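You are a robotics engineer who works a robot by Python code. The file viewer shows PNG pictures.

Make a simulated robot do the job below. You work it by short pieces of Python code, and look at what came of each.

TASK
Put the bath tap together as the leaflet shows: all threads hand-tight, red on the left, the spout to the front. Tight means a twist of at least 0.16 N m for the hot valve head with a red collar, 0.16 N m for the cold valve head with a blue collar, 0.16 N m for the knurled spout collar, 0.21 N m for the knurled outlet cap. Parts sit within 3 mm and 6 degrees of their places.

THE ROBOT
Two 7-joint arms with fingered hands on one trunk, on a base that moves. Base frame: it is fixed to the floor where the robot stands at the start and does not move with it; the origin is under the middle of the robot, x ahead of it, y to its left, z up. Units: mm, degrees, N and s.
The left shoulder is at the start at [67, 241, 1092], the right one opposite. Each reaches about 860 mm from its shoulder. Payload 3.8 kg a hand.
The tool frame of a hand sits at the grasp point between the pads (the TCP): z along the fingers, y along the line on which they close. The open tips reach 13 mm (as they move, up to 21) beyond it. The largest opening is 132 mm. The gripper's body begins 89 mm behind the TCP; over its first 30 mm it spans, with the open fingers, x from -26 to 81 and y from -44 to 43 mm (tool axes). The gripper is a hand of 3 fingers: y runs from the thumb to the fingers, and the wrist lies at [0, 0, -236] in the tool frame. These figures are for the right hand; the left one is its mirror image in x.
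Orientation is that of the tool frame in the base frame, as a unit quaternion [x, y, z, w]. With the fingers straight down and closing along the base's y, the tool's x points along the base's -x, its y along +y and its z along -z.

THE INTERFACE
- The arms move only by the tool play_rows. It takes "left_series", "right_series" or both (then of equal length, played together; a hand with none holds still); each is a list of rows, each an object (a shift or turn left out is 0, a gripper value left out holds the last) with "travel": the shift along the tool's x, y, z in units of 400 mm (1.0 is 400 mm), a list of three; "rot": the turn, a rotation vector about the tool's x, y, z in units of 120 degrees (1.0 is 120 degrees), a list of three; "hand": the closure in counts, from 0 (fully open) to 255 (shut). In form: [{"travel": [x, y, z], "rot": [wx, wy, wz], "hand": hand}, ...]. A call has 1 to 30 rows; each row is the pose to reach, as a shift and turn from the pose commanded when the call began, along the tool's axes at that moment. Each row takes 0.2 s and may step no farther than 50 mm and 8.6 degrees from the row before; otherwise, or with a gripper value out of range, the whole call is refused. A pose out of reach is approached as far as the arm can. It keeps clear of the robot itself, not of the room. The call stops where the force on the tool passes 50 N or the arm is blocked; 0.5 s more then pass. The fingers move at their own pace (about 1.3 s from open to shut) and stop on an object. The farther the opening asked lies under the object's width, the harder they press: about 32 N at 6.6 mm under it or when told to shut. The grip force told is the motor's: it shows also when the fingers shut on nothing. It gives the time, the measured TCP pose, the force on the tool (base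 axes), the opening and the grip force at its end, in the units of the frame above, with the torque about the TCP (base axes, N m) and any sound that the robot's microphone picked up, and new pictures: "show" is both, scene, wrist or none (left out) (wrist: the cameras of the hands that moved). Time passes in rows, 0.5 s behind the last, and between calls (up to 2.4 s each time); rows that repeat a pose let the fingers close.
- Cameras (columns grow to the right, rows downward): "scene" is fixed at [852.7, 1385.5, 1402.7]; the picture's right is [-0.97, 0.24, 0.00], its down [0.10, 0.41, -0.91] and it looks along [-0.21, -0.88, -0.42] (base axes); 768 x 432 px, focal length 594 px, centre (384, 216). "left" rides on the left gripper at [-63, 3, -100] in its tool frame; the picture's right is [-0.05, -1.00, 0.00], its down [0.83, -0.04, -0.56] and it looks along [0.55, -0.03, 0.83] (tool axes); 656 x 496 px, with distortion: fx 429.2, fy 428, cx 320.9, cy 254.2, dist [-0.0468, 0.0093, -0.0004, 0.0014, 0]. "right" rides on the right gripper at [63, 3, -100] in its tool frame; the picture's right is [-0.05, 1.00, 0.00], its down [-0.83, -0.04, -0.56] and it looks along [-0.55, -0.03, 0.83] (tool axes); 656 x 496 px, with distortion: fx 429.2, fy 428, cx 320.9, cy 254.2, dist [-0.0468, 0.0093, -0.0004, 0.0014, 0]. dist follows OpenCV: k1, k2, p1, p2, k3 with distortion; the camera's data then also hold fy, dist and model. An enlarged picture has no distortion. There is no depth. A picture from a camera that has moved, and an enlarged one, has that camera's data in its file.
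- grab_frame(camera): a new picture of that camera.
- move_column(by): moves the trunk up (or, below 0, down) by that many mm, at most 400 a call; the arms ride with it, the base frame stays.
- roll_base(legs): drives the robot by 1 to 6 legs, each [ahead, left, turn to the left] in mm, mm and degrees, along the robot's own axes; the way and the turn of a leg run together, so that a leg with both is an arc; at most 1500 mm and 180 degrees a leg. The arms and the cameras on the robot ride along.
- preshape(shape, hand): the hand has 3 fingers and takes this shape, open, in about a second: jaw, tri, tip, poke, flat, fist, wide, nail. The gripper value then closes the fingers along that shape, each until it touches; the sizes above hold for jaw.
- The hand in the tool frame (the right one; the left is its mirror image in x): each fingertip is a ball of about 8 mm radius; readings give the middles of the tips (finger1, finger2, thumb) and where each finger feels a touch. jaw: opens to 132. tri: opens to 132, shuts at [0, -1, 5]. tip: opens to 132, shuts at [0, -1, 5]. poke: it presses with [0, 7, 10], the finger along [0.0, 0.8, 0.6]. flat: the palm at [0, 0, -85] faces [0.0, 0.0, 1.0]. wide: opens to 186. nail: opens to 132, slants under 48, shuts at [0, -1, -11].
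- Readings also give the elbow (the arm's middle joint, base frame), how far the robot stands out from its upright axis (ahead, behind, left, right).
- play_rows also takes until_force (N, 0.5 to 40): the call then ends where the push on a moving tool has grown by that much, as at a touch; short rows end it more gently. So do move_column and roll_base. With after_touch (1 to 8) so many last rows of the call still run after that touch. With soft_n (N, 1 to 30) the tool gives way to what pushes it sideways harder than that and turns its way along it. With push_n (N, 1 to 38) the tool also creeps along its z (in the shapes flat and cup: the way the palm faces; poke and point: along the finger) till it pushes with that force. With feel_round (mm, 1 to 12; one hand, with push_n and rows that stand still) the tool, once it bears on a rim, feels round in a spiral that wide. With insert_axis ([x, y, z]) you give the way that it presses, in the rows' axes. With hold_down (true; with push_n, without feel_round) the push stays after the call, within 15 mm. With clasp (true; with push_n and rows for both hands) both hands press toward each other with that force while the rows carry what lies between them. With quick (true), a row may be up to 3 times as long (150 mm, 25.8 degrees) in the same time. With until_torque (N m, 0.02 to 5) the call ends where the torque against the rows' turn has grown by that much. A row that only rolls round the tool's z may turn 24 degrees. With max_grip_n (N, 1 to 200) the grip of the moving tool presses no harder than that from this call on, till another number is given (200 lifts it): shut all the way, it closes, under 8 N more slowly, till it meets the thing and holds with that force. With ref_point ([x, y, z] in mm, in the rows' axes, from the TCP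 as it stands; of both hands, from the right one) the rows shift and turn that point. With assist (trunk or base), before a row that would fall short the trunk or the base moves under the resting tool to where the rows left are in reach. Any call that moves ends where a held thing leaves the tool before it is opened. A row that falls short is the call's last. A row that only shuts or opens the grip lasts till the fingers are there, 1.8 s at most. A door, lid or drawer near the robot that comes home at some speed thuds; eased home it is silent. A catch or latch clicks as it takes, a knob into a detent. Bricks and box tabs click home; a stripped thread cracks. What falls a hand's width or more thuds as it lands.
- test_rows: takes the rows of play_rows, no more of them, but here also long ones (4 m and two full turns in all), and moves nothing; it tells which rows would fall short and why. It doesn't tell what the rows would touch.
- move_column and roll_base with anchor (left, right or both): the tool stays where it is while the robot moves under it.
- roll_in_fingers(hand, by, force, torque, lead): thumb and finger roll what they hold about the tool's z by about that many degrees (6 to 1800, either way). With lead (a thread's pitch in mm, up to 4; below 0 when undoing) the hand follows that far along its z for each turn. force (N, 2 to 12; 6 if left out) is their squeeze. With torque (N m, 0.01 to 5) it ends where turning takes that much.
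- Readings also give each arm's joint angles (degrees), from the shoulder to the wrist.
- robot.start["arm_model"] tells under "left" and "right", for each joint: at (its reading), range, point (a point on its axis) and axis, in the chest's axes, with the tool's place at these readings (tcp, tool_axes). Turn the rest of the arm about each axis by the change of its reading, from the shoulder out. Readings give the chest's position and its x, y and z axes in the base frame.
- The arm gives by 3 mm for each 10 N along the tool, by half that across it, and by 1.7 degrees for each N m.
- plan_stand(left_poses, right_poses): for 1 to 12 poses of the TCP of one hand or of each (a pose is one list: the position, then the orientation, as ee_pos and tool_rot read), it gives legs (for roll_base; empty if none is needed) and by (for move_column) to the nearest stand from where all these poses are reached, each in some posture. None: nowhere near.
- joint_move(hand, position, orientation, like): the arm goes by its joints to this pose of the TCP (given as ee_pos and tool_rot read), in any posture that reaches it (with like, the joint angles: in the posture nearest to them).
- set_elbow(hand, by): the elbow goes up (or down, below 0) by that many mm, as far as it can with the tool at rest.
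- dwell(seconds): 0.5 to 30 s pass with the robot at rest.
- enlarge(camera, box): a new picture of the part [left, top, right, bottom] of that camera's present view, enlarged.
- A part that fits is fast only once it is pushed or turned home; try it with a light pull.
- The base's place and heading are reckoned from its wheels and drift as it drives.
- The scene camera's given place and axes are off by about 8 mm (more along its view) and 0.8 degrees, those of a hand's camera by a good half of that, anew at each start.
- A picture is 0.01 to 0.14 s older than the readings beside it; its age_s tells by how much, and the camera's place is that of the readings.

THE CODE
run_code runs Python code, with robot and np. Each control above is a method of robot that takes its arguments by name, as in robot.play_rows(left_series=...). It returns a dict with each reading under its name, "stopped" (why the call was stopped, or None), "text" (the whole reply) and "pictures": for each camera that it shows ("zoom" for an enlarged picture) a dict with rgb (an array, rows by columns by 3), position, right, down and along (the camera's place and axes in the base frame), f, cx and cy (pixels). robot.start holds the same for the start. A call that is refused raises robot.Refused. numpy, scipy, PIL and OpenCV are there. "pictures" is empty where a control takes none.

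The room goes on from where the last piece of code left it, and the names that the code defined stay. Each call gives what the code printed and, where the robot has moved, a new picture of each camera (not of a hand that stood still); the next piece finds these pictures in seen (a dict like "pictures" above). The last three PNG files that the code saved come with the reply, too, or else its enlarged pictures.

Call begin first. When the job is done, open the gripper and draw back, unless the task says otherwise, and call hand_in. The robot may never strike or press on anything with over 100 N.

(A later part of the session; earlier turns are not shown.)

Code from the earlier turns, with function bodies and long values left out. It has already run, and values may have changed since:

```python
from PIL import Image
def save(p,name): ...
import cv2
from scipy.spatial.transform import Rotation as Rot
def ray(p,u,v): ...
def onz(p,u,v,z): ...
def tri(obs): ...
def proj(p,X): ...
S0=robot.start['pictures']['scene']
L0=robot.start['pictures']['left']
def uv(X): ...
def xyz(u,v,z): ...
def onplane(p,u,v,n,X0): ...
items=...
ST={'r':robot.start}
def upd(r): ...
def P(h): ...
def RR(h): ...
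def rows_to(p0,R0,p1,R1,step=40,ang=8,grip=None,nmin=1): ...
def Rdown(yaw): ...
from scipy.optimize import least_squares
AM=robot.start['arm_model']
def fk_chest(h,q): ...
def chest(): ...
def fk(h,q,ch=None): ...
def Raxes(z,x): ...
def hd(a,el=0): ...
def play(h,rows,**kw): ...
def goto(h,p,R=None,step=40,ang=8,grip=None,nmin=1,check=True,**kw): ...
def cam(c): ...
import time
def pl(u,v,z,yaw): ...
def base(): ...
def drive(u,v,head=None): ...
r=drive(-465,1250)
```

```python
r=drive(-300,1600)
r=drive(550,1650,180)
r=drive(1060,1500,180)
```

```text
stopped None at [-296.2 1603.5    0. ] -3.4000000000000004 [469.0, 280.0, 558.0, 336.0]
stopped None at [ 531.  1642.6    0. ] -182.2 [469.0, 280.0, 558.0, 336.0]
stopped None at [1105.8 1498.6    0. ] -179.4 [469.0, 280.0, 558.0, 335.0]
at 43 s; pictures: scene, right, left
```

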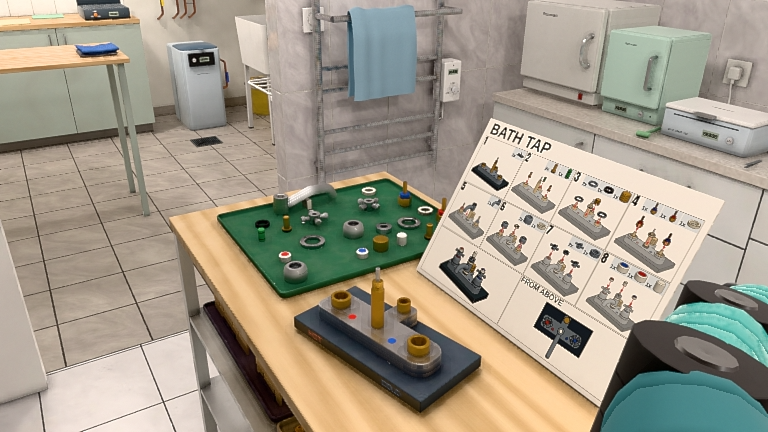

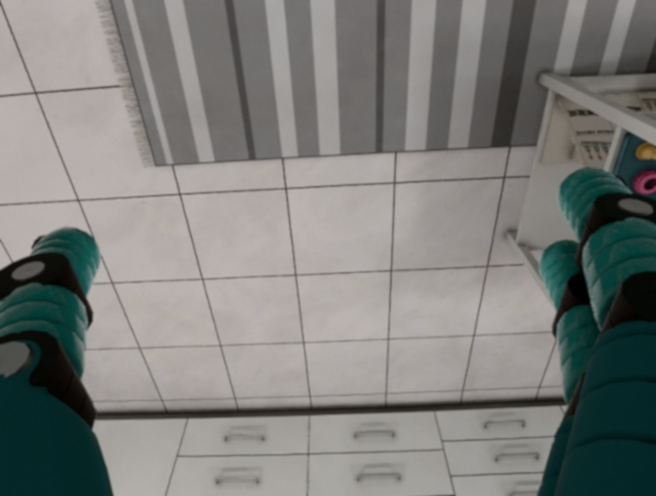

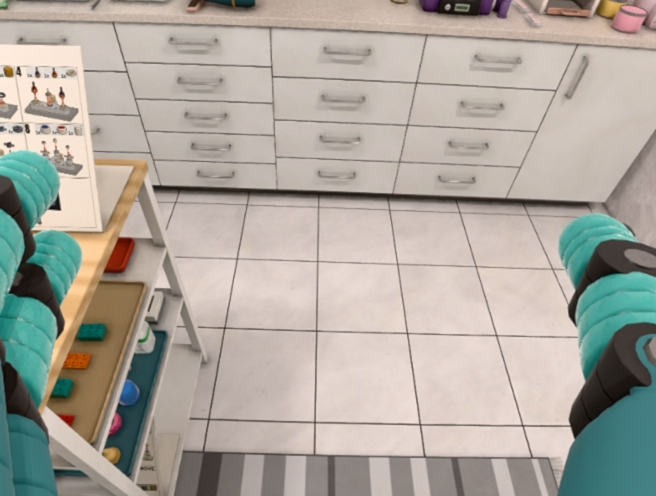

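```python
p=seen['left']
print(uv(onz(p,147,162,865)),uv(onz(p,40,412,865)))
r=drive(1060,450,180)
p=cam('left');save(p,'a.png')
```

```text
[ 25.6 911.1 865. ] [549.4 923.4 865. ]
stopped None at [1037.9  444.3    0. ] -182.0 [469.0, 280.0, 558.0, 335.0]
at 53 s; pictures: scene, right, left, a.png
```

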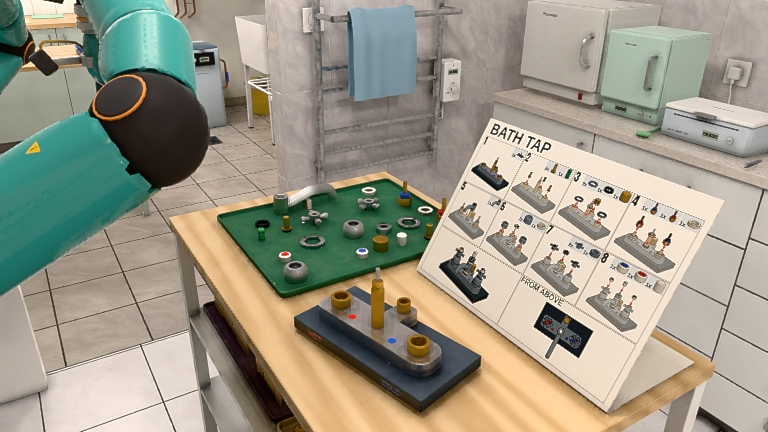

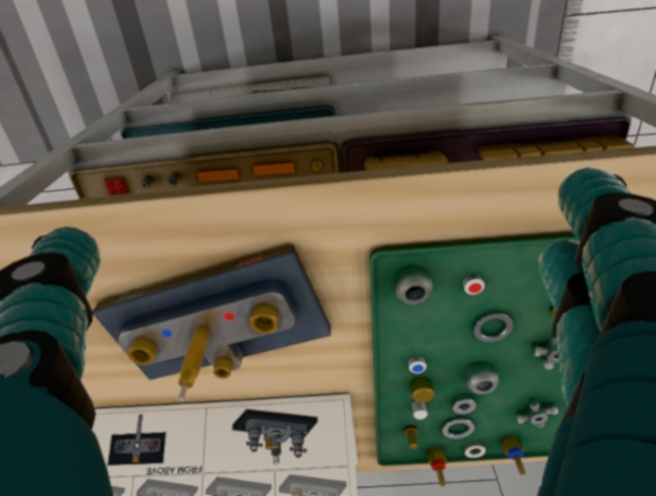

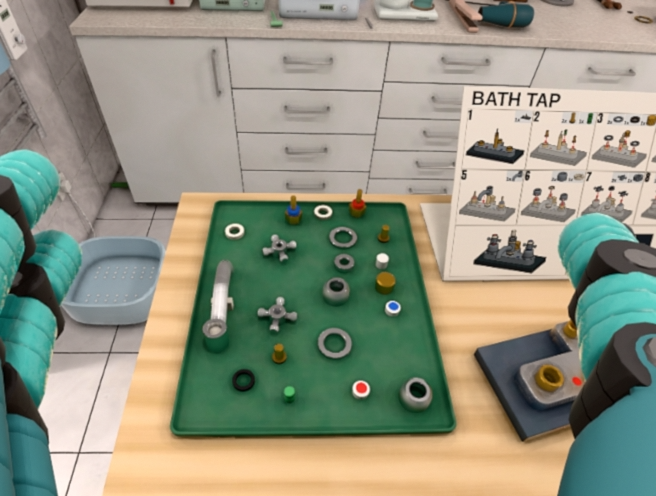

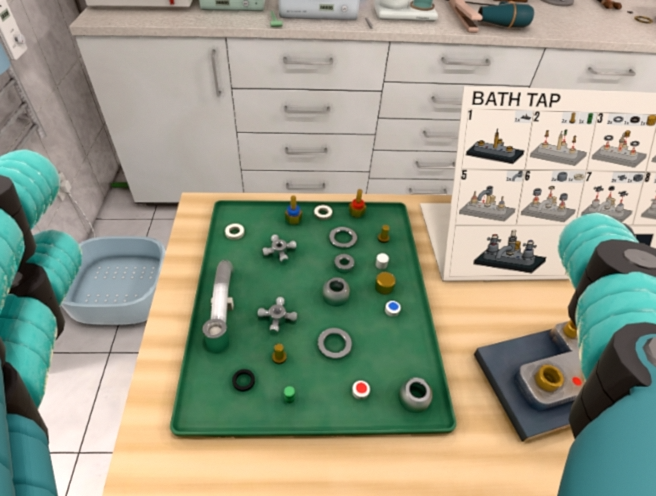

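```python
def chest_rel():
    b,h=base();c,C=chest();Ri=Rot.from_euler('z',-h,degrees=True)
    return Ri.apply(c-b),np.degrees(np.arcsin(-C[2,0]))
print(chest_rel())
for by in [80,-80,-80,80]:
    r=upd(robot.move_column(by=by));print(by,r['stopped'],chest_rel(),r['stands out'],r['trunk travel left (down, up)'],uv(P('right')))
Y=np.array([0,1.,0])
for u,v in [(510,125),(515,70),(525,150),(667,150),(580,30)]:
    print(onplane(S0,u,v,Y,np.zeros(3)))
```

```text
(array([  31.7,    0. , 1100.6]), np.float64(23.90366077537356))
80 None (array([ -14.7,   -0.5, 1181.9]), np.float64(7.689235434815666)) [472.0, 280.0, 555.0, 332.0] [-479.0, 2.0] [ 667.4  456.9 1239.4]
-80 None (array([  32.5,   -0.4, 1100.4]), np.float64(23.884860778971387)) [468.0, 280.0, 549.0, 333.0] [-399.0, 82.0] [ 670.9  458.5 1163.2]
-80 None (array([  49.7,    0.8, 1017.3]), np.float64(31.406066283904806)) [469.0, 285.0, 544.0, 330.0] [-319.0, 162.0] [ 669.4  458.7 1083.2]
80 None (array([  32.1,   -0.1, 1100.8]), np.float64(23.847268976675764)) [470.0, 280.0, 551.0, 334.0] [-399.0, 82.0] [ 670.  458. 1161.]
[177.9   0.  963.3]
[ 178.2    0.  1105.5]
[127.5   0.  890.8]
[-318.5    0.   855.4]
[  11.2    0.  1197. ]
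at 60 s; pictures: scene
```

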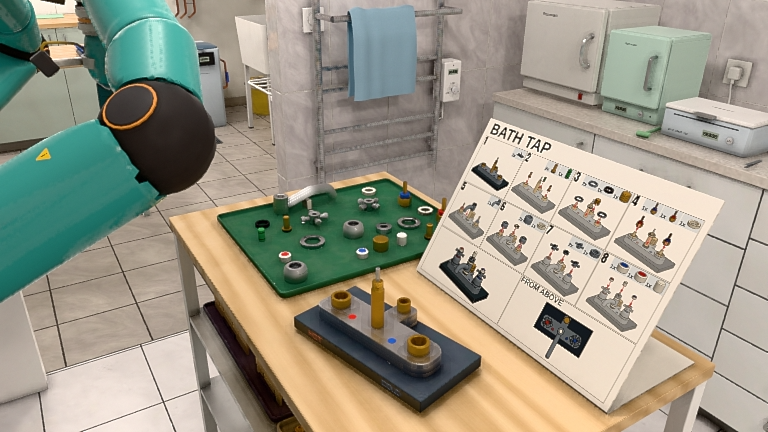

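```python
p=cam('left')
pix=dict(w1=(234,232),w2=(323,213),ring1=(343,238),ring2=(335,344),oring=(244,381),collar=(344,263),ridx=(361,391),bidx=(393,310))
A=np.array([uv(onz(S0,*items[k],872))[:2] for k in pix]);B=np.array([onz(p,*pix[k],875)[:2] for k in pix])
def rigid2(A,B):
    a=A-A.mean(0);b=B-B.mean(0);th=np.arctan2((a[:,0]*b[:,1]-a[:,1]*b[:,0]).sum(),(a*b).sum())
    R=np.array([[np.cos(th),-np.sin(th)],[np.sin(th),np.cos(th)]]);t=B.mean(0)-R@A.mean(0);return th,t,B-(A@R.T+t)
th,t,res=rigid2(A,B);print(np.degrees(th),t,res)
TH=th;O=np.array([t[0],t[1],0]);U=np.array([np.cos(TH),np.sin(TH),0]); V=np.array([-np.sin(TH),np.cos(TH),0])
print(uv(base()[0]),base()[1]-np.degrees(TH))
pr=cam('right');print([uv(onz(pr,u,v,865)) for u,v in [(0,211),(300,180),(650,149)]])
def ik(h,p,R,q0,ch=None,wq=0.02):
    lo,hi=np.array(AM[h]['range']).T
    Rm=R.as_matrix();q0=np.clip(np.array(q0,float),lo+1,hi-1)
    def f(q):
        pp,Rr,_=fk(h,q,ch);return np.r_[pp-p,np.degrees(Rot.from_matrix(Rm.T@Rr).as_rotvec())*4,wq*(q-q0)]
    s=least_squares(f,q0,bounds=(lo,hi),max_nfev=60);return s.x,np.linalg.norm(s.fun[:6])
C24=Rot.from_euler('y',23.9,degrees=True).as_matrix()
# reach map of the left arm in robot axes, fingers straight down
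ch=(np.array([32,0,1100.5]),C24)
q0=[100,80,0,90,-70,100,-40]
t0=time.time()
for z in (880,1030):
  print('z',z)
  for y in range(-300,601,150):
    line=''
    for x in range(250,701,75):
        q,e=ik('left',np.array([x,y,z]),Rdown(0),q0,ch)
        line+=' %5.0f/%4.0f'%(e,q[5])
    print(y,line)
print(time.time()-t0)
```

```text
18.14380974351991 [543.5   8.8] [[ 0.4  5.1]
 [-0.4 -2.3]
 [-1.6 -0.6]
 [ 0.3  0.3]
 [ 0.7  0.7]
 [-3.  -0.5]
 [ 2.6 -0.4]
 [ 0.9 -2.2]]
[1014.8  438.7    0. ] -182.6438097435199
[array([535.6, 809.9, 865. ]), array([537.5, 487.7, 865. ]), array([538.3, 143.8, 865. ])]
z 880
-300      0/  98     0/  98     1/  88    29/  84    62/  78    99/  71   139/  64
-150      0/ 105     0/ 105     0/ 104     0/ 102     0/  97    32/  84    75/  75
0      0/ 109     0/ 109     0/ 109     0/ 107     0/ 104     0/  99    29/  85
150     36/ 115     0/ 108     0/ 108     0/ 108     0/ 106     0/ 103     3/  92
300     20/  75     0/  85     0/  98     0/ 103     0/ 104     0/ 102     2/  93
450      0/  58     0/  63     0/  74     0/  94     0/ 100     0/  99    24/  87
600      0/  61     0/  63     0/  72     0/  93     0/  97    24/  87    69/  77
z 1030
-300      0/ 107     0/ 107    12/ 101    41/  94    73/  87   109/  80   147/  72
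-150      0/ 105     0/ 110     0/ 113     0/ 112     3/ 105    44/  94    86/  85
0      0/ 102     0/ 110     0/ 115     0/ 115     0/ 115     0/ 110    41/  95
150      0/ 108     0/ 111     0/ 115     0/ 115     0/ 115     0/ 115    16/ 101
300      0/  89     0/ 108     0/ 115     0/ 115     0/ 115     0/ 115    15/ 102
450      0/  93     0/  92     0/  99     0/ 115     0/ 115     0/ 112    37/  98
600      0/  94     0/  93     0/  99     0/ 114     0/ 111    37/  98    80/  88
13.728205680847168
at 60 s; pictures: none, as the robot has not moved
```

```python
def rb(x,y,z):
    b,h=base();return b+Rot.from_euler('z',h,degrees=True).apply([x,y,z])
def Rb():
    return Rot.from_euler('z',base()[1],degrees=True)
# candidates for parking
for p,R in [(rb(150,-480,950),Rb()*Rdown(0)),(rb(50,-450,600),Rb()*Rdown(0)),(rb(300,-400,1100),Rb()*Rdown(0)),(rb(50,-450,600),Rb()*Rdown(-90))]:
    rows=rows_to(P('right'),RR('right'),p,R)
    print(len(rows),robot.test_rows(right_series=rows)['text'])
print(ST['r']['right_joint angles'])
```

```text
15 right hand would fall short: row 12 (row 12: joint 4 at its end (1 is at the shoulder); short by 39.0 mm and 0.0 degrees; another posture of the arm reaches the last pose; with assist the robot looks for a place from which the rows are in reach)
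right fingertips at the last pose, as now bent (base frame): [[1129.0, 1097.0, 947.0], [1106.0, 1091.0, 947.0], [1078.0, 1237.0, 949.0]]
20 right hand would fall short: row 7, 8, 9, 10, 11, 12, 13, 14, 15, 16, 17, 18, 19, 20 (row 7: joint 4 at its end (1 is at the shoulder); short by 38.0 mm and 0.0 degrees; another posture of the arm reaches the last pose; with assist the robot looks for a place from which the rows are in reach)
right fingertips at the last pose, as now bent (base frame): [[1233.0, 1096.0, 597.0], [1210.0, 1090.0, 597.0], [1181.0, 1237.0, 599.0]]
11 every row is in reach
right fingertips at the last pose, as now bent (base frame): [[1006.0, 979.0, 1097.0], [983.0, 973.0, 1097.0], [955.0, 1120.0, 1099.0]]
20 right hand would fall short: row 7, 8, 9, 10, 11, 12, 13, 14, 15, 16, 17, 18, 19, 20 (row 7: joint 4 at its end (1 is at the shoulder); short by 38.0 mm and 4.0 degrees; another posture of the arm reaches the last pose; with assist the robot looks for a place from which the rows are in reach)
right fingertips at the last pose, as now bent (base frame): [[1133.0, 1133.0, 597.0], [1127.0, 1156.0, 597.0], [1274.0, 1184.0, 598.0]]
[133.8, 40.3, -52.3, 94.4, 118.3, -115.0, 5.4]
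at 60 s; pictures: scene
```

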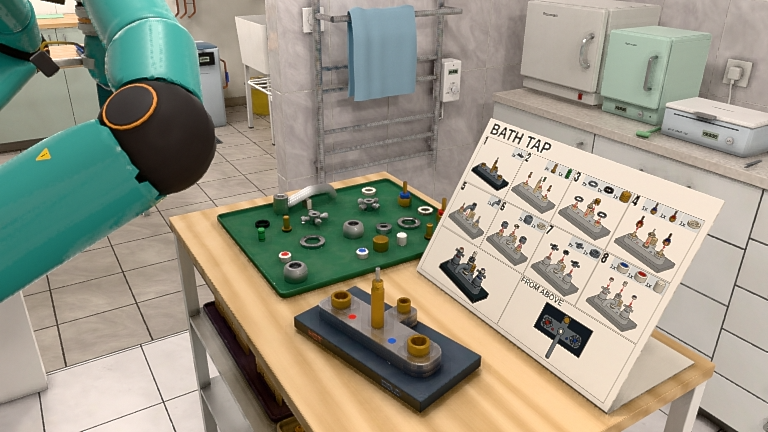

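```python
for p in [(360,-420,1100),(280,-580,850),(100,-560,620),(0,-450,500)]:
    r=goto('right',rb(*p),Rb()*Rdown(0))
    print(r['right_joint angles'],uv(r['right_elbow']),r['stands out'])
```

```text
[118.0, 112.4, -63.4, 110.1, 116.8, -112.3, -58.6] [ 926.1  984.4 1210.3] [469.0, 280.0, 551.0, 612.0]
[105.7, 131.9, -106.6, 110.5, 101.6, -67.4, -93.0] [1031.8  976.6 1199. ] [469.0, 280.0, 550.0, 669.0]
[53.2, 107.1, -119.6, 111.7, -9.3, -6.3, 16.0] [ 931.2 1000.7 1150.8] [469.0, 280.0, 551.0, 641.0]
[27.9, 80.9, -109.5, 107.5, -31.0, -32.6, 38.4] [ 940.6  995.  1004.1] [469.0, 280.0, 551.0, 622.0]
at 69 s; pictures: scene, right
```

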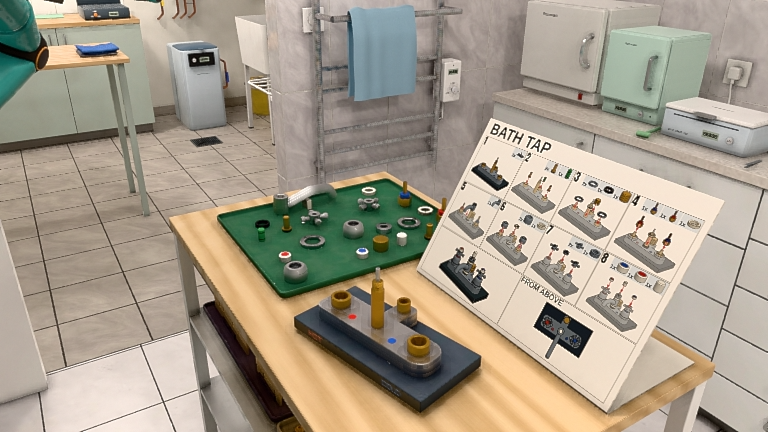

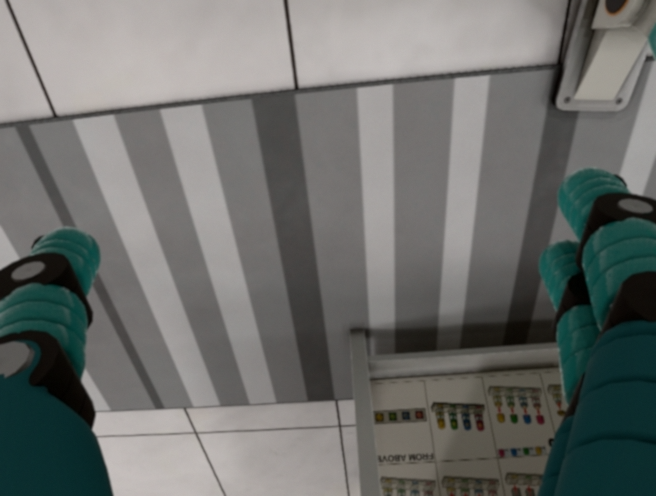

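```python
for u,v,y in [(455,140,105),(545,143,-105),(530,268,0),(480,280,105)]:
    print(onplane(L0,u,v,Y,np.array([0,y,0.])))
r=goto('right',rb(60,-480,520),Rb()*Rdown(90)*Rot.from_euler('y',-35,degrees=True))
```

```text
[129.3 105.  435.7]
[ 118.5 -105.   384.9]
[-14.4   0.  662.4]
[ -9.4 105.  710.7]
at 71 s; pictures: scene, right
```

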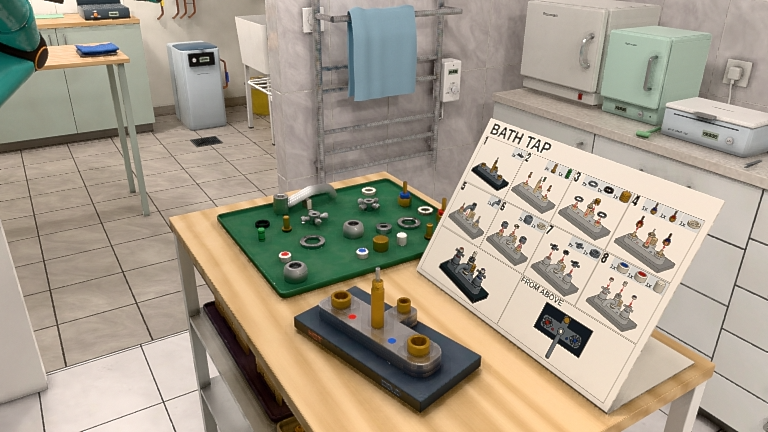

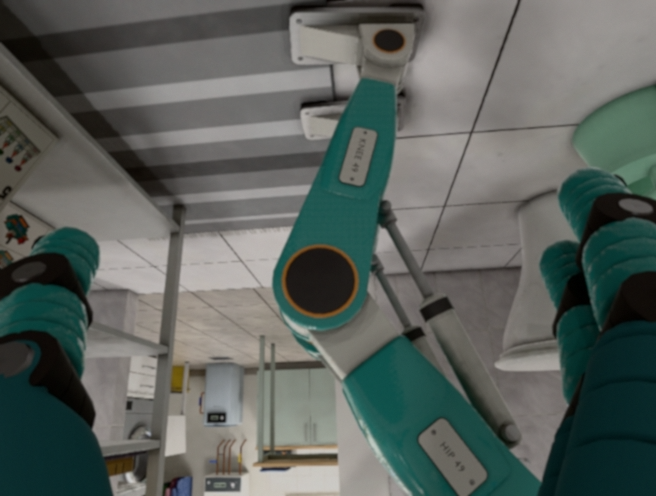

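```python
r=goto('right',rb(0,-450,500),Rb()*Rdown(0))
r=drive(900,450,160.6)
r=drive(780,450)
print(r['text'])
```

```text
stopped None at [894.7 454.7   0. ] 160.4 [469.0, 280.0, 551.0, 621.0]
stopped stopped in leg 1: the robot was blocked (the scanner: something stands in the base's way); the commanded pose is now the measured one at [809.7 447.4   0. ] 160.4 [469.0, 280.0, 551.0, 621.0]
clock: 81.4
left_ee_pos: [716.6, 471.0, 1332.8]
left_tool_rot: [0.794, -0.017, -0.608, -0.01]
left_force: [-0.5, -0.1, -0.3]
left_wrist_torque: [0.01, 0.0, 0.01]
left_finger_gap: 131.9
left_finger_force: 0.1
left_shape: jaw
left_fingertips: [[-11.4, 74.0, 5.8], [11.7, 73.6, 4.5], [0.4, -75.2, 4.0]]
left_joint angles: [118.4, 80.7, -21.7, 130.4, -110.6, 108.0, -26.5]
left_elbow: [897.0, 220.6, 1228.6]
right_ee_pos: [1185.2, 1136.7, 499.4]
right_tool_rot: [1.0, -0.017, -0.002, -0.001]
right_force: [0.3, 0.7, -0.3]
right_wrist_torque: [-0.05, -0.03, -0.02]
right_finger_gap: 132.0
right_finger_force: 0.0
right_shape: jaw
right_fingertips: [[12.2, 74.2, 5.5], [-12.2, 74.3, 6.0], [0.1, -76.0, 4.0]]
right_joint angles: [25.0, 80.2, -105.5, 106.8, -29.4, -32.0, 35.9]
right_elbow: [1099.6, 1240.9, 1004.1]
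trunk travel left (down, up): [-402.0, 80.0]
robot x, y, heading: [1173.6, 686.1, 177.9]
stands out: [469.0, 280.0, 551.0, 621.0]
chest position: [1140.9, 687.6, 1102.6]
chest axes: [[-0.9158, 0.0322, -0.4002], [-0.0351, -0.9994, 0.0], [-0.4, 0.0141, 0.9164]]
stops so far: 1
stopped in leg 1: the robot was blocked (the scanner: something stands in the base's way); the commanded pose is now the measured one
at 81 s; pictures: scene, right, left
```

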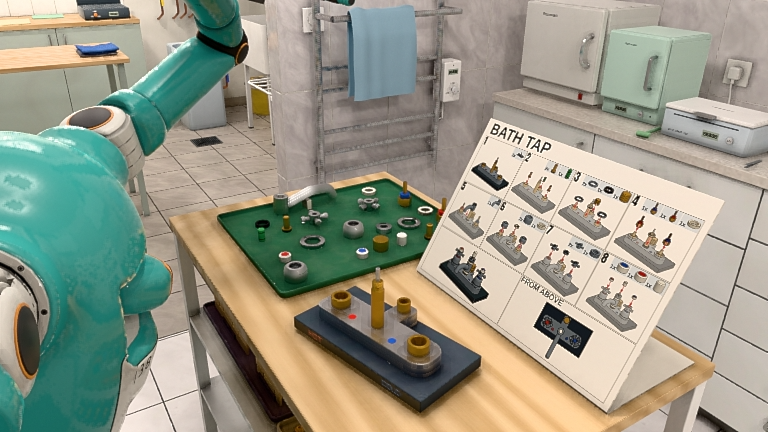

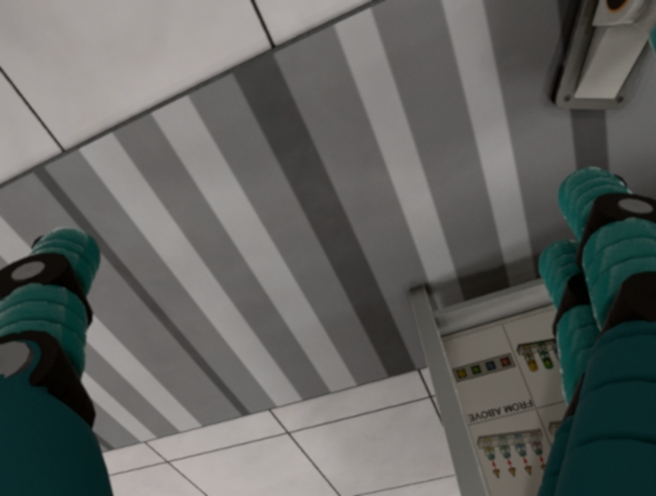

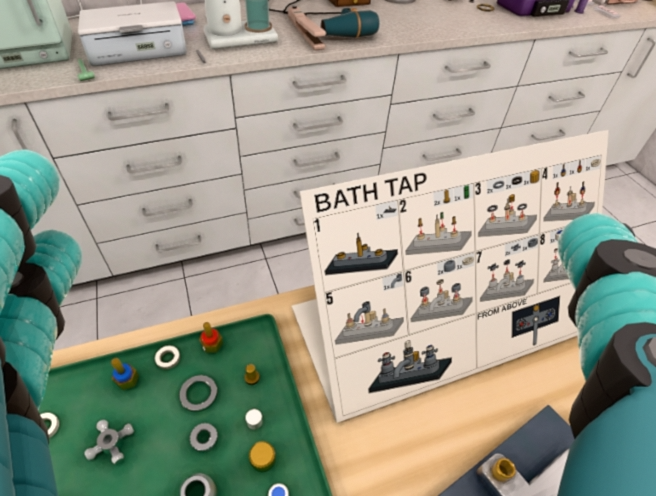

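```python
def zoom(c,box,name=None):
    p=robot.enlarge(camera=c,box=[int(round(x)) for x in box])['pictures']['zoom']
    if name: save(p,name)
    return p
zoom('left',[400,175,550,265],'a.png');zoom('left',[360,320,470,400],'b.png');zoom('left',[330,245,540,345],'c.png')
IT={k:uv(onz(S0,a,b,870)) for k,(a,b) in items.items()}
# S0 frame values were printed in the old room frame
IT=dict(w1=(107,104),h1=(144,169),blue=(76,210),w2=(61,269),red=(73,347),j1=(128,376),ring1=(124,300),collar=(183,297),knob=(180,360),cap=(225,356),shr1=(245,280),bidx=(274,368),ring2=(331,273),h2=(286,186),j2=(350,196),oring=(385,148),green=(407,207),ridx=(400,305),shr2=(408,371),spout=(323,98))
for k,(u,v) in list(IT.items())+[('hot',(400,540)),('cold',(364,690)),('post',(380,615))]:
    s=k
    for z in (880,960,1040):
        q,e=ik('left',xyz(u,v,z),Rb()*Rdown(0),[100,80,0,90,-70,100,-40]);s+='  e%.0f %s'%(e,np.round(q).astype(int))
    print(s)
```

```text
w1  e0 [  72   79  -34   58 -100   98  -95]  e0 [  83   80  -35   55 -101  107  -97]  e0 [  98   79  -40   47 -105  115 -101]
h1  e0 [ 67  81 -31  77 -96  98 -79]  e0 [ 76  82 -30  75 -95 108 -80]  e0 [ 93  83 -40  69 -93 115 -82]
blue  e0 [  85   67  -40   53 -105   99  -88]  e0 [  94   68  -41   50 -106  107  -89]  e0 [ 107   66  -45   39 -109  114  -95]
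w2  e0 [  91   59  -44   45 -108   99  -86]  e0 [ 100   59  -45   42 -108  106  -88]  e0 [ 114   56  -48   28 -112  111  -95]
red  e0 [  94   53  -46   48 -108  100  -77]  e0 [ 102   53  -46   45 -108  107  -79]  e0 [ 114   51  -48   33 -110  112  -85]
j1  e0 [  88   57  -44   70 -105  102  -62]  e0 [  96   58  -42   67 -103  110  -62]  e0 [108  58 -48  60 -98 115 -64]
ring1  e0 [  82   65  -40   73 -103  102  -68]  e0 [  90   66  -39   70 -101  110  -69]  e0 [104  68 -47  64 -96 115 -71]
collar  e0 [ 74  72 -35  91 -98 102 -58]  e0 [ 82  73 -33  89 -95 111 -57]  e0 [ 98  76 -44  83 -87 115 -58]
knob  e0 [  81   64  -40   87 -101  104  -53]  e0 [ 89  64 -38  85 -97 112 -52]  e0 [104  67 -47  80 -89 115 -53]
cap  e0 [ 76  67 -37 100 -98 104 -45]  e0 [ 84  68 -35  98 -93 113 -44]  e0 [100  72 -44  92 -84 115 -44]
shr1  e0 [ 64  80 -30 107 -93  99 -50]  e0 [ 73  81 -27 105 -87 109 -49]  e0 [ 90  84 -35 100 -80 115 -49]
bidx  e0 [ 74  68 -36 111 -96 104 -35]  e0 [ 83  69 -33 109 -88 113 -34]  e0 [ 99  73 -41 103 -79 115 -34]
ring2  e0 [ 53  90 -24 126 -87  92 -38]  e0 [ 62  92 -19 124 -77 102 -38]  e0 [ 76  90 -18 118 -70 115 -36]
h2  e0 [ 54 108 -38 116 -78  76 -60]  e0 [ 64 111 -35 113 -71  87 -62]  e0 [ 68 108 -24 107 -68 103 -61]
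j2  e0 [ 62 117 -49 130 -77  68 -54]  e0 [ 73 121 -46 128 -67  80 -57]  e0 [ 80 120 -38 121 -60  95 -57]
oring  e0 [ 70 129 -65 135 -75  61 -63]  e0 [ 83 133 -62 132 -65  76 -67]  e0 [ 91 132 -53 126 -58  93 -67]
green  e0 [ 66 123 -54 143 -78  64 -47]  e0 [ 80 127 -50 140 -64  77 -52]  e0 [ 88 126 -42 132 -54  93 -52]
ridx  e0 [ 56  87 -25 140 -87  95 -22]  e0 [ 68  89 -20 137 -72 103 -21]  e0 [ 83  88 -19 130 -61 113 -19]
shr2  e0 [ 70  70 -35 138 -90 105 -10]  e0 [ 82  73 -31 135 -76 109  -7]  e0 [ 96  73 -30 129 -64 115  -6]
spout  e0 [ 67 125 -65 118 -71  63 -77]  e0 [ 78 129 -62 116 -65  78 -79]  e0 [ 85 128 -54 110 -62  93 -79]
hot  e0 [ 89  41 -51 115 -99 109  -3]  e0 [ 99  42 -47 113 -88 113   0]  e0 [110  45 -47 107 -78 115   0]
cold  e0 [ 102   19  -56   76 -106  104  -16]  e0 [ 110   20  -53   74 -100  109  -15]  e0 [119  20 -49  68 -95 115 -17]
post  e0 [  96   30  -54   97 -103  107   -8]  e0 [104  32 -50  95 -94 112  -7]  e0 [114  33 -50  90 -86 115  -7]
at 81 s; pictures: a.png, b.png, c.png
```

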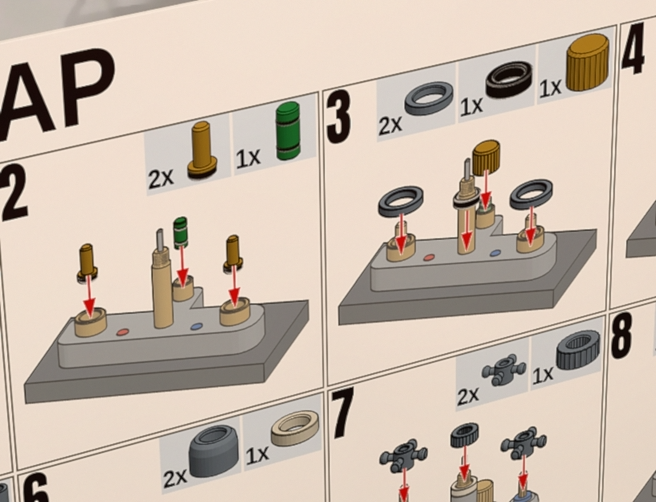

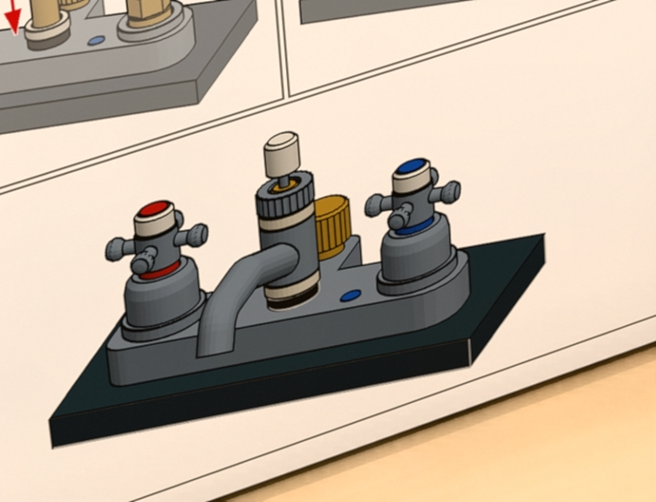

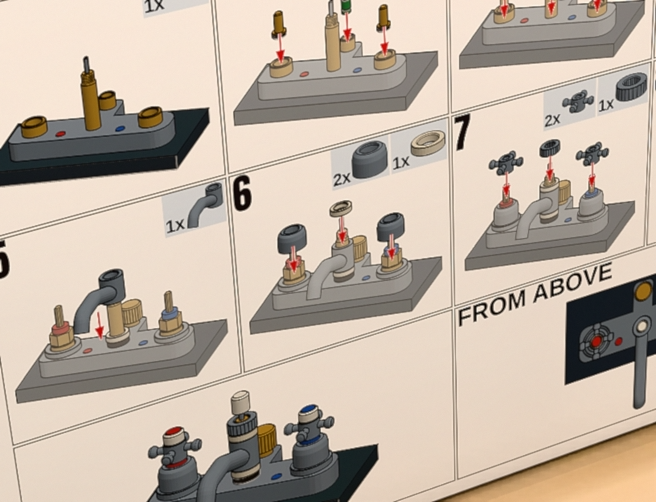

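```python
def RD(psi=0): return Rdown(np.degrees(TH)+180+psi)
H='left'
r=goto(H,xyz(270,260,1200),RD(-20)*Rot.from_euler('y',-35,degrees=True))
r=goto(H,xyz(230,260,1020),RD(-20))
print(r['left_joint angles'])
for sh in ['tri','tip','nail']:
    r=upd(robot.preshape(shape=sh,hand=H));print(sh,r['left_fingertips'],r['left_finger_gap'])
    for g in [128,180,200,220,240,255]:
        r=play(H,[{'hand':g}]);print(g,r['left_fingertips'],r['left_finger_gap'],r['left_finger_force'])
        if g==220: save(cam('left'),sh+'.png')
r=play(H,[{'hand':150}])
```

```text
[92.9, 88.5, -44.4, 97.2, -78.8, 108.9, -54.9]
tri [[-11.4, 74.0, 5.8], [11.7, 73.6, 4.5], [0.4, -75.2, 4.0]] 131.9
128 [[-11.4, 40.0, 5.0], [12.0, 40.2, 5.0], [0.3, -42.9, 3.4]] 65.3 0.1
180 [[-11.9, 26.2, 5.0], [11.6, 26.9, 5.7], [0.1, -28.8, 4.3]] 39.9 0.0
200 [[-11.6, 21.1, 4.3], [11.6, 20.9, 5.5], [-0.2, -22.4, 4.5]] 25.9 0.1
220 [[-12.0, 15.4, 3.4], [11.8, 15.0, 3.6], [0.3, -14.6, 2.6]] 17.6 0.1
240 [[-11.6, 6.0, 1.7], [12.2, 6.3, 1.8], [0.3, -4.6, 0.3]] 7.9 0.1
255 [[-11.8, 2.3, 3.4], [11.6, 2.1, 2.9], [-0.1, 0.1, 0.9]] 0.0 31.5
tip [[-12.6, 68.1, 7.5], [11.2, 68.4, 7.1], [0.8, -69.9, 6.0]] 121.4
128 [[-13.2, 39.8, 4.2], [11.7, 39.9, 5.0], [0.2, -42.6, 4.1]] 66.7 0.0
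180 [[-12.3, 21.3, 3.1], [11.9, 22.3, 3.1], [0.5, -19.5, 2.0]] 33.9 0.1
200 [[-12.1, 20.6, 5.1], [12.2, 20.9, 4.4], [0.8, -23.5, 4.6]] 28.1 0.1
220 [[-12.5, 12.3, 3.3], [11.8, 12.2, 4.6], [-0.5, -11.0, 2.3]] 15.4 0.1
240 [[-11.8, 11.3, 4.4], [11.8, 11.5, 5.3], [0.2, -12.1, 4.2]] 6.8 0.2
255 [[-11.7, 1.7, 3.0], [11.4, 1.3, 2.8], [-0.3, -1.5, 1.9]] 0.0 32.2
nail [[-12.4, 71.3, 7.1], [12.6, 71.0, 7.0], [0.1, -71.2, 5.8]] 131.9
128 [[-12.4, 38.8, 0.7], [11.4, 38.8, 1.5], [-0.1, -40.3, 1.6]] 66.1 0.1
180 [[-12.1, 26.0, -10.5], [13.0, 25.8, -10.9], [-0.2, -29.5, -10.2]] 37.7 0.0
200 [[-11.7, 21.1, -11.1], [11.7, 21.9, -11.1], [-0.4, -21.7, -12.0]] 27.1 0.0
220 [[-12.0, 15.1, -10.3], [11.3, 15.6, -10.4], [-0.2, -15.5, -13.0]] 15.2 0.1
240 [[-12.3, 11.0, -11.1], [11.9, 11.1, -11.1], [0.3, -11.8, -12.3]] 6.9 0.1
255 [[-11.8, 1.9, -12.2], [11.5, 1.4, -12.9], [0.7, -2.3, -15.4]] 0.0 31.9
at 109 s; pictures: scene, left, tri.png, tip.png, nail.png
```

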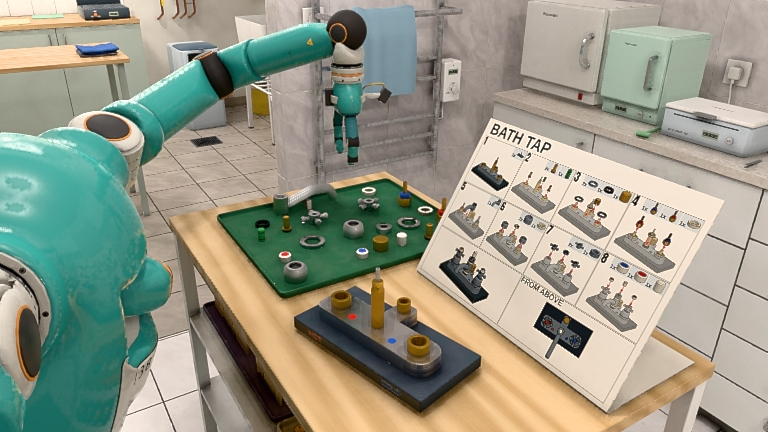

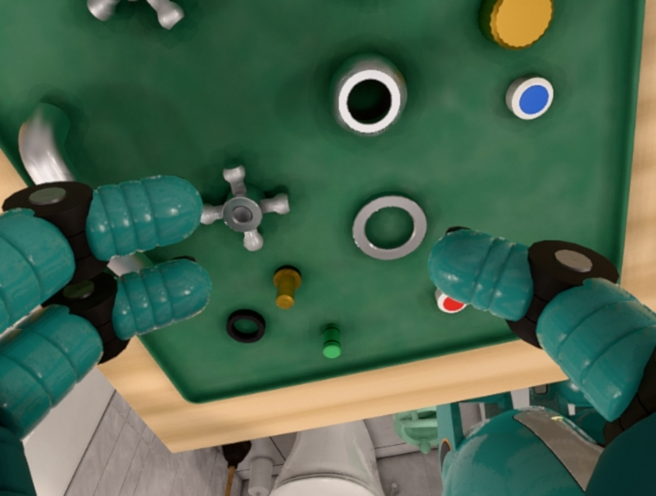

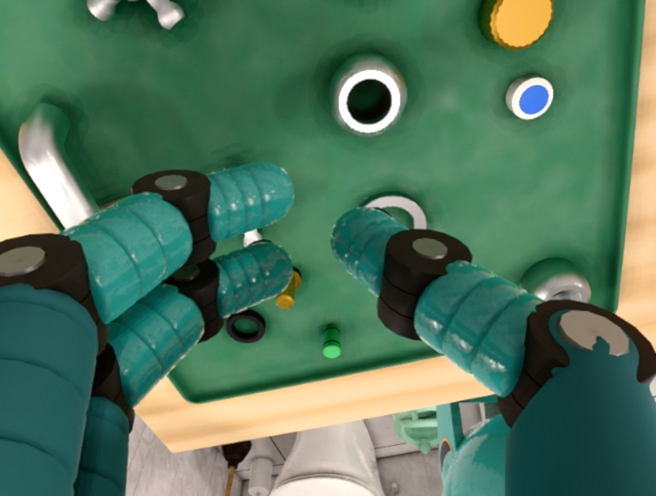

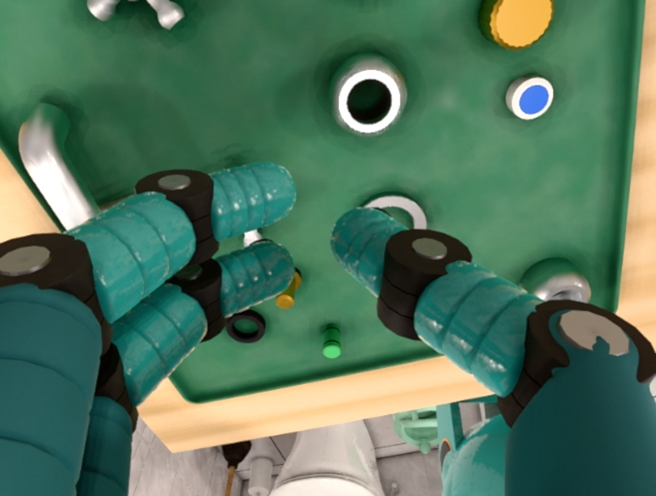

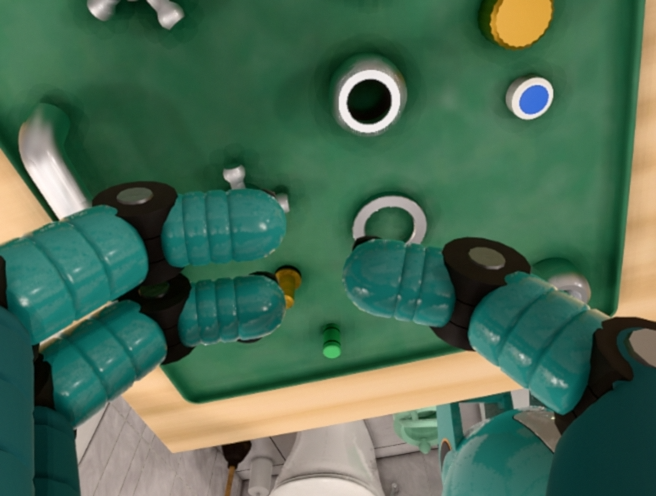

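```python
r=goto(H,xyz(300,400,1030),RD(-20))
for psi in (60,-110):
    print(psi,robot.test_rows(left_series=rows_to(P(H),RR(H),P(H),RD(psi)))['text'])
r=goto(H,P(H),RD(-110));print(r['left_joint angles'])
ims=[]
for sh in ['jaw','tri','tip','nail']:
    r=upd(robot.preshape(shape=sh,hand=H))
    for g in (170,225):
        r=play(H,[{'hand':g}]*3);print(sh,g,r['left_fingertips'],r['left_finger_gap'])
        c=proj(S0,P(H)-np.array([25,18,0]))[0]
        z=zoom('scene',[c[0]-64,c[1]-60,c[0]+64,c[1]+22]);ims.append(cv2.resize(z['rgb'][:,168:600],(400,400),interpolation=cv2.INTER_AREA))
Image.fromarray(np.vstack([np.hstack(ims[0::2]),np.hstack(ims[1::2])])).save('a.png')
```

```text
60 every row is in reach
left fingertips at the last pose, as now bent (base frame): [[738.0, 465.0, 1036.0], [743.0, 489.0, 1036.0], [671.0, 491.0, 1038.0]]
-110 every row is in reach
left fingertips at the last pose, as now bent (base frame): [[671.0, 497.0, 1037.0], [671.0, 473.0, 1037.0], [742.0, 483.0, 1037.0]]
[107.1, 74.1, -55.7, 108.4, -74.1, 105.2, -117.4]
jaw 170 [[-11.4, 28.9, 5.4], [11.5, 29.2, 4.9], [0.2, -30.1, 3.4]] 43.1
jaw 225 [[-11.8, 15.5, 5.3], [11.3, 16.5, 5.1], [-0.1, -17.3, 4.4]] 15.7
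tri 170 [[-12.4, 28.5, 5.0], [11.8, 28.4, 4.6], [0.3, -31.1, 3.0]] 43.9
tri 225 [[-11.8, 15.0, 4.4], [12.5, 15.0, 4.9], [-0.2, -16.6, 4.3]] 15.8
tip 170 [[-12.8, 30.2, 6.5], [11.6, 30.1, 5.6], [0.0, -31.2, 3.8]] 43.0
tip 225 [[-11.9, 15.3, 4.6], [12.7, 15.1, 5.0], [-0.7, -16.9, 3.9]] 15.4
nail 170 [[-11.7, 30.2, -11.1], [11.8, 29.6, -11.2], [0.3, -31.2, -12.1]] 41.8
nail 225 [[-11.9, 14.4, -11.3], [11.6, 14.6, -11.2], [0.2, -16.8, -12.5]] 14.8
at 133 s; pictures: scene, left, a.png
```

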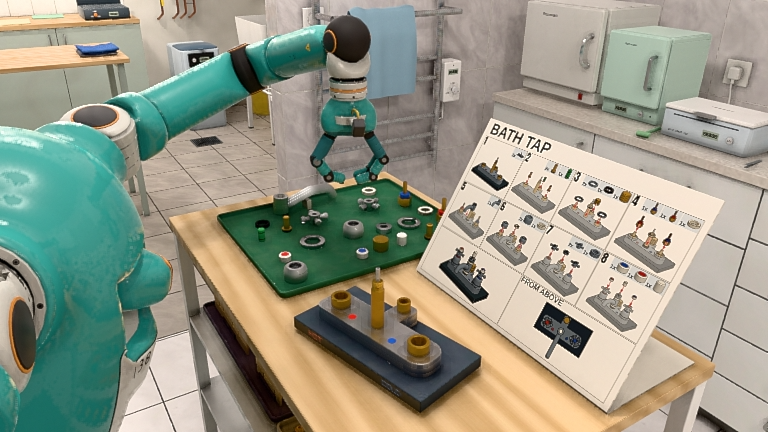

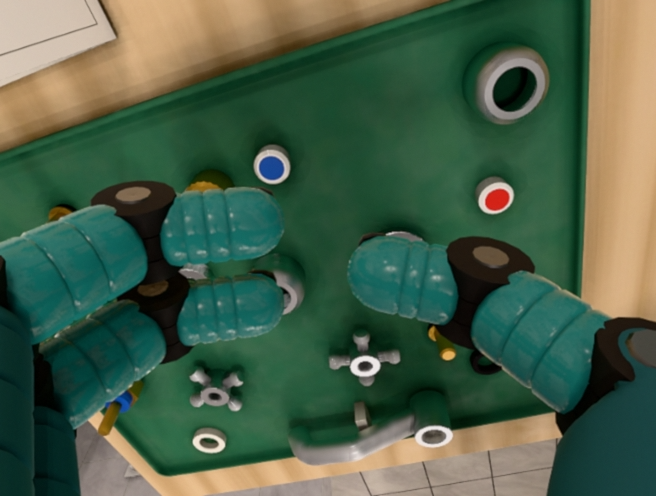

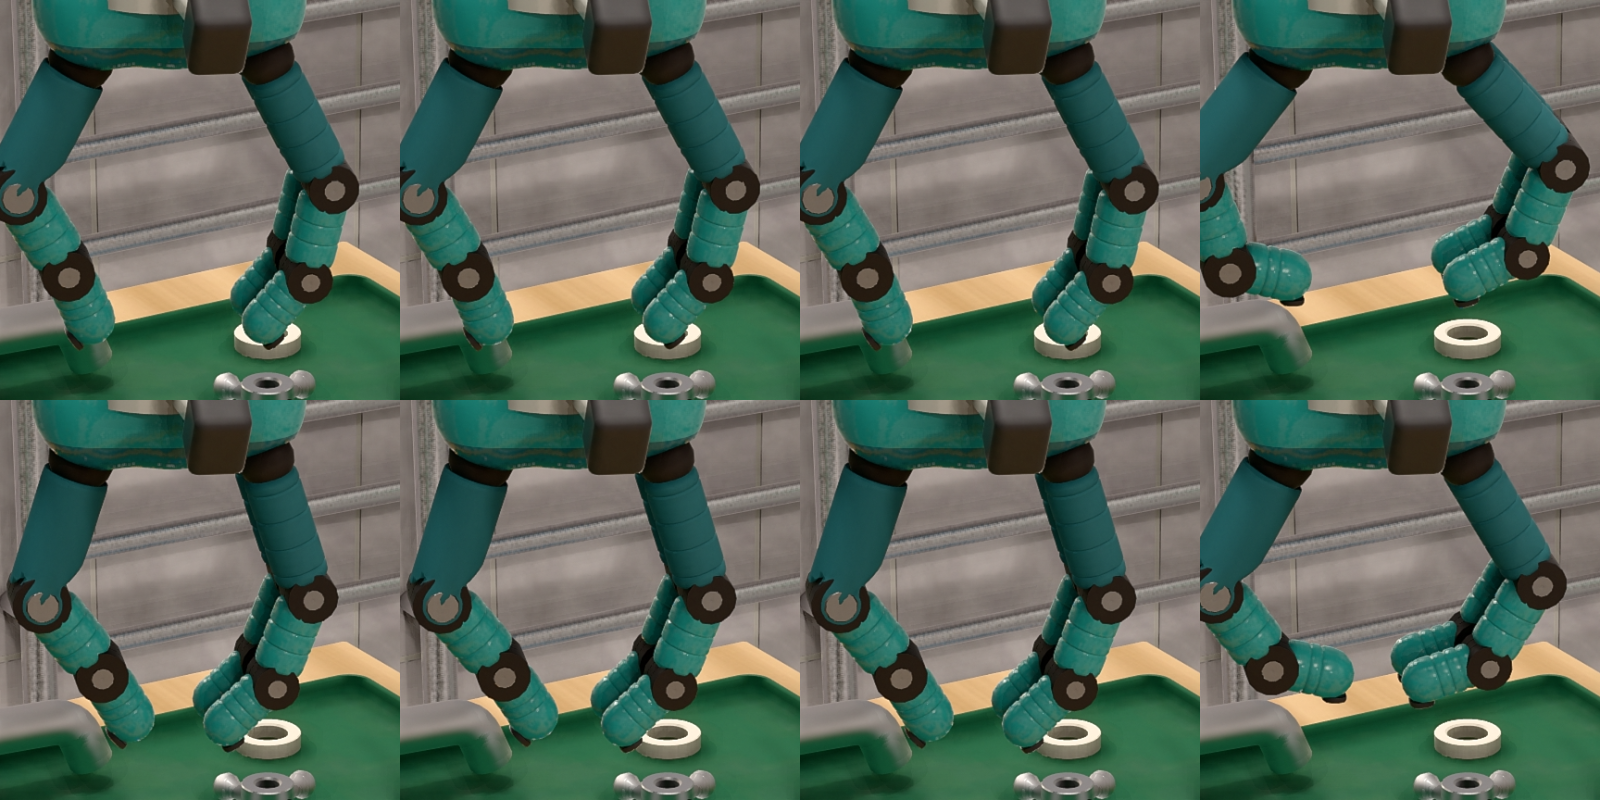

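```python
r=upd(robot.preshape(shape='tip',hand=H))
r=play(H,[{'hand':0}])
FE=dict(ridx=(xyz(400,305,882),'r'),bidx=(xyz(274,368,882),'b'),rdot=(xyz(402,578,907),'r'),bdot=(xyz(383,657,907),'b'))
def blob(p,col):
    im=p['rgb'].astype(np.float32);R_,G_,B_=im[...,0],im[...,1],im[...,2]
    s=(R_-np.maximum(G_,B_)*1.0-0.8*np.abs(G_-B_))/(R_+20) if col=='r' else (B_-R_)/(B_+20)-np.clip(1-(B_-G_)/25,0,1)
    s=cv2.GaussianBlur(s,(0,0),1.0)
    m=(s>0.33).astype(np.uint8)
    cs,_=cv2.findContours(m,cv2.RETR_EXTERNAL,cv2.CHAIN_APPROX_NONE)
    best=None
    for c in cs:
        if len(c)<40: continue
        e=cv2.fitEllipse(c);a=cv2.contourArea(c);ae=np.pi*e[1][0]*e[1][1]/4
        x,y,w,h=cv2.boundingRect(c)
        if x<2 or y<2 or x+w>im.shape[1]-2 or y+h>im.shape[0]-2: continue
        if abs(a/ae-1)<0.025 and a<40000 and (best is None or a>best[1]): best=(e,a,c[:,0,:])
    return best
def zoomat(c,X,w=110,name=None,p=None):
    p=p or cam(c);u,v=proj(p,X)[0];hh,ww=p['rgb'].shape[:2];h=w*hh/ww
    u=np.clip(u,w/2,ww-w/2);v=np.clip(v,h/2,hh-h/2)
    return zoom(c,[u-w/2,v-h/2,u+w/2,v+h/2],name)
CAL=[]
def collect():
    p=cam('left');got=[]
    for k,(X,col) in FE.items():
        u,v=proj(p,X)[0]
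        if (X-p['position'])@p['along']<50 or not(25<u<630 and 25<v<470): continue
        z=zoomat('left',X,130,p=p);b=blob(z,col)
        if b is None: continue
        CAL.append(dict(k=k,z={a:b_ for a,b_ in z.items() if a!='rgb'},p={a:b_ for a,b_ in p.items() if a!='rgb'},uv=b[0][0],c=b[2],tcp=P(H),R=RR(H)));got.append(k)
    return got
r=goto(H,xyz(330,500,1060),RD(-110));print(collect())
z=zoomat('left',FE['ridx'][0],130,'a.png');print({a:b for a,b in z.items() if a!='rgb'})
```

```text
['ridx', 'bidx']
{'position': array([ 700.3,  651.7, 1159.7]), 'right': array([1., 0., 0.]), 'down': array([ 0. , -0.8,  0.6]), 'along': array([ 0. , -0.6, -0.8]), 'f': 2128.3, 'cx': -407.4, 'cy': 30.0, 'age_s': 0.018}
at 136 s; pictures: scene, left, a.png
```

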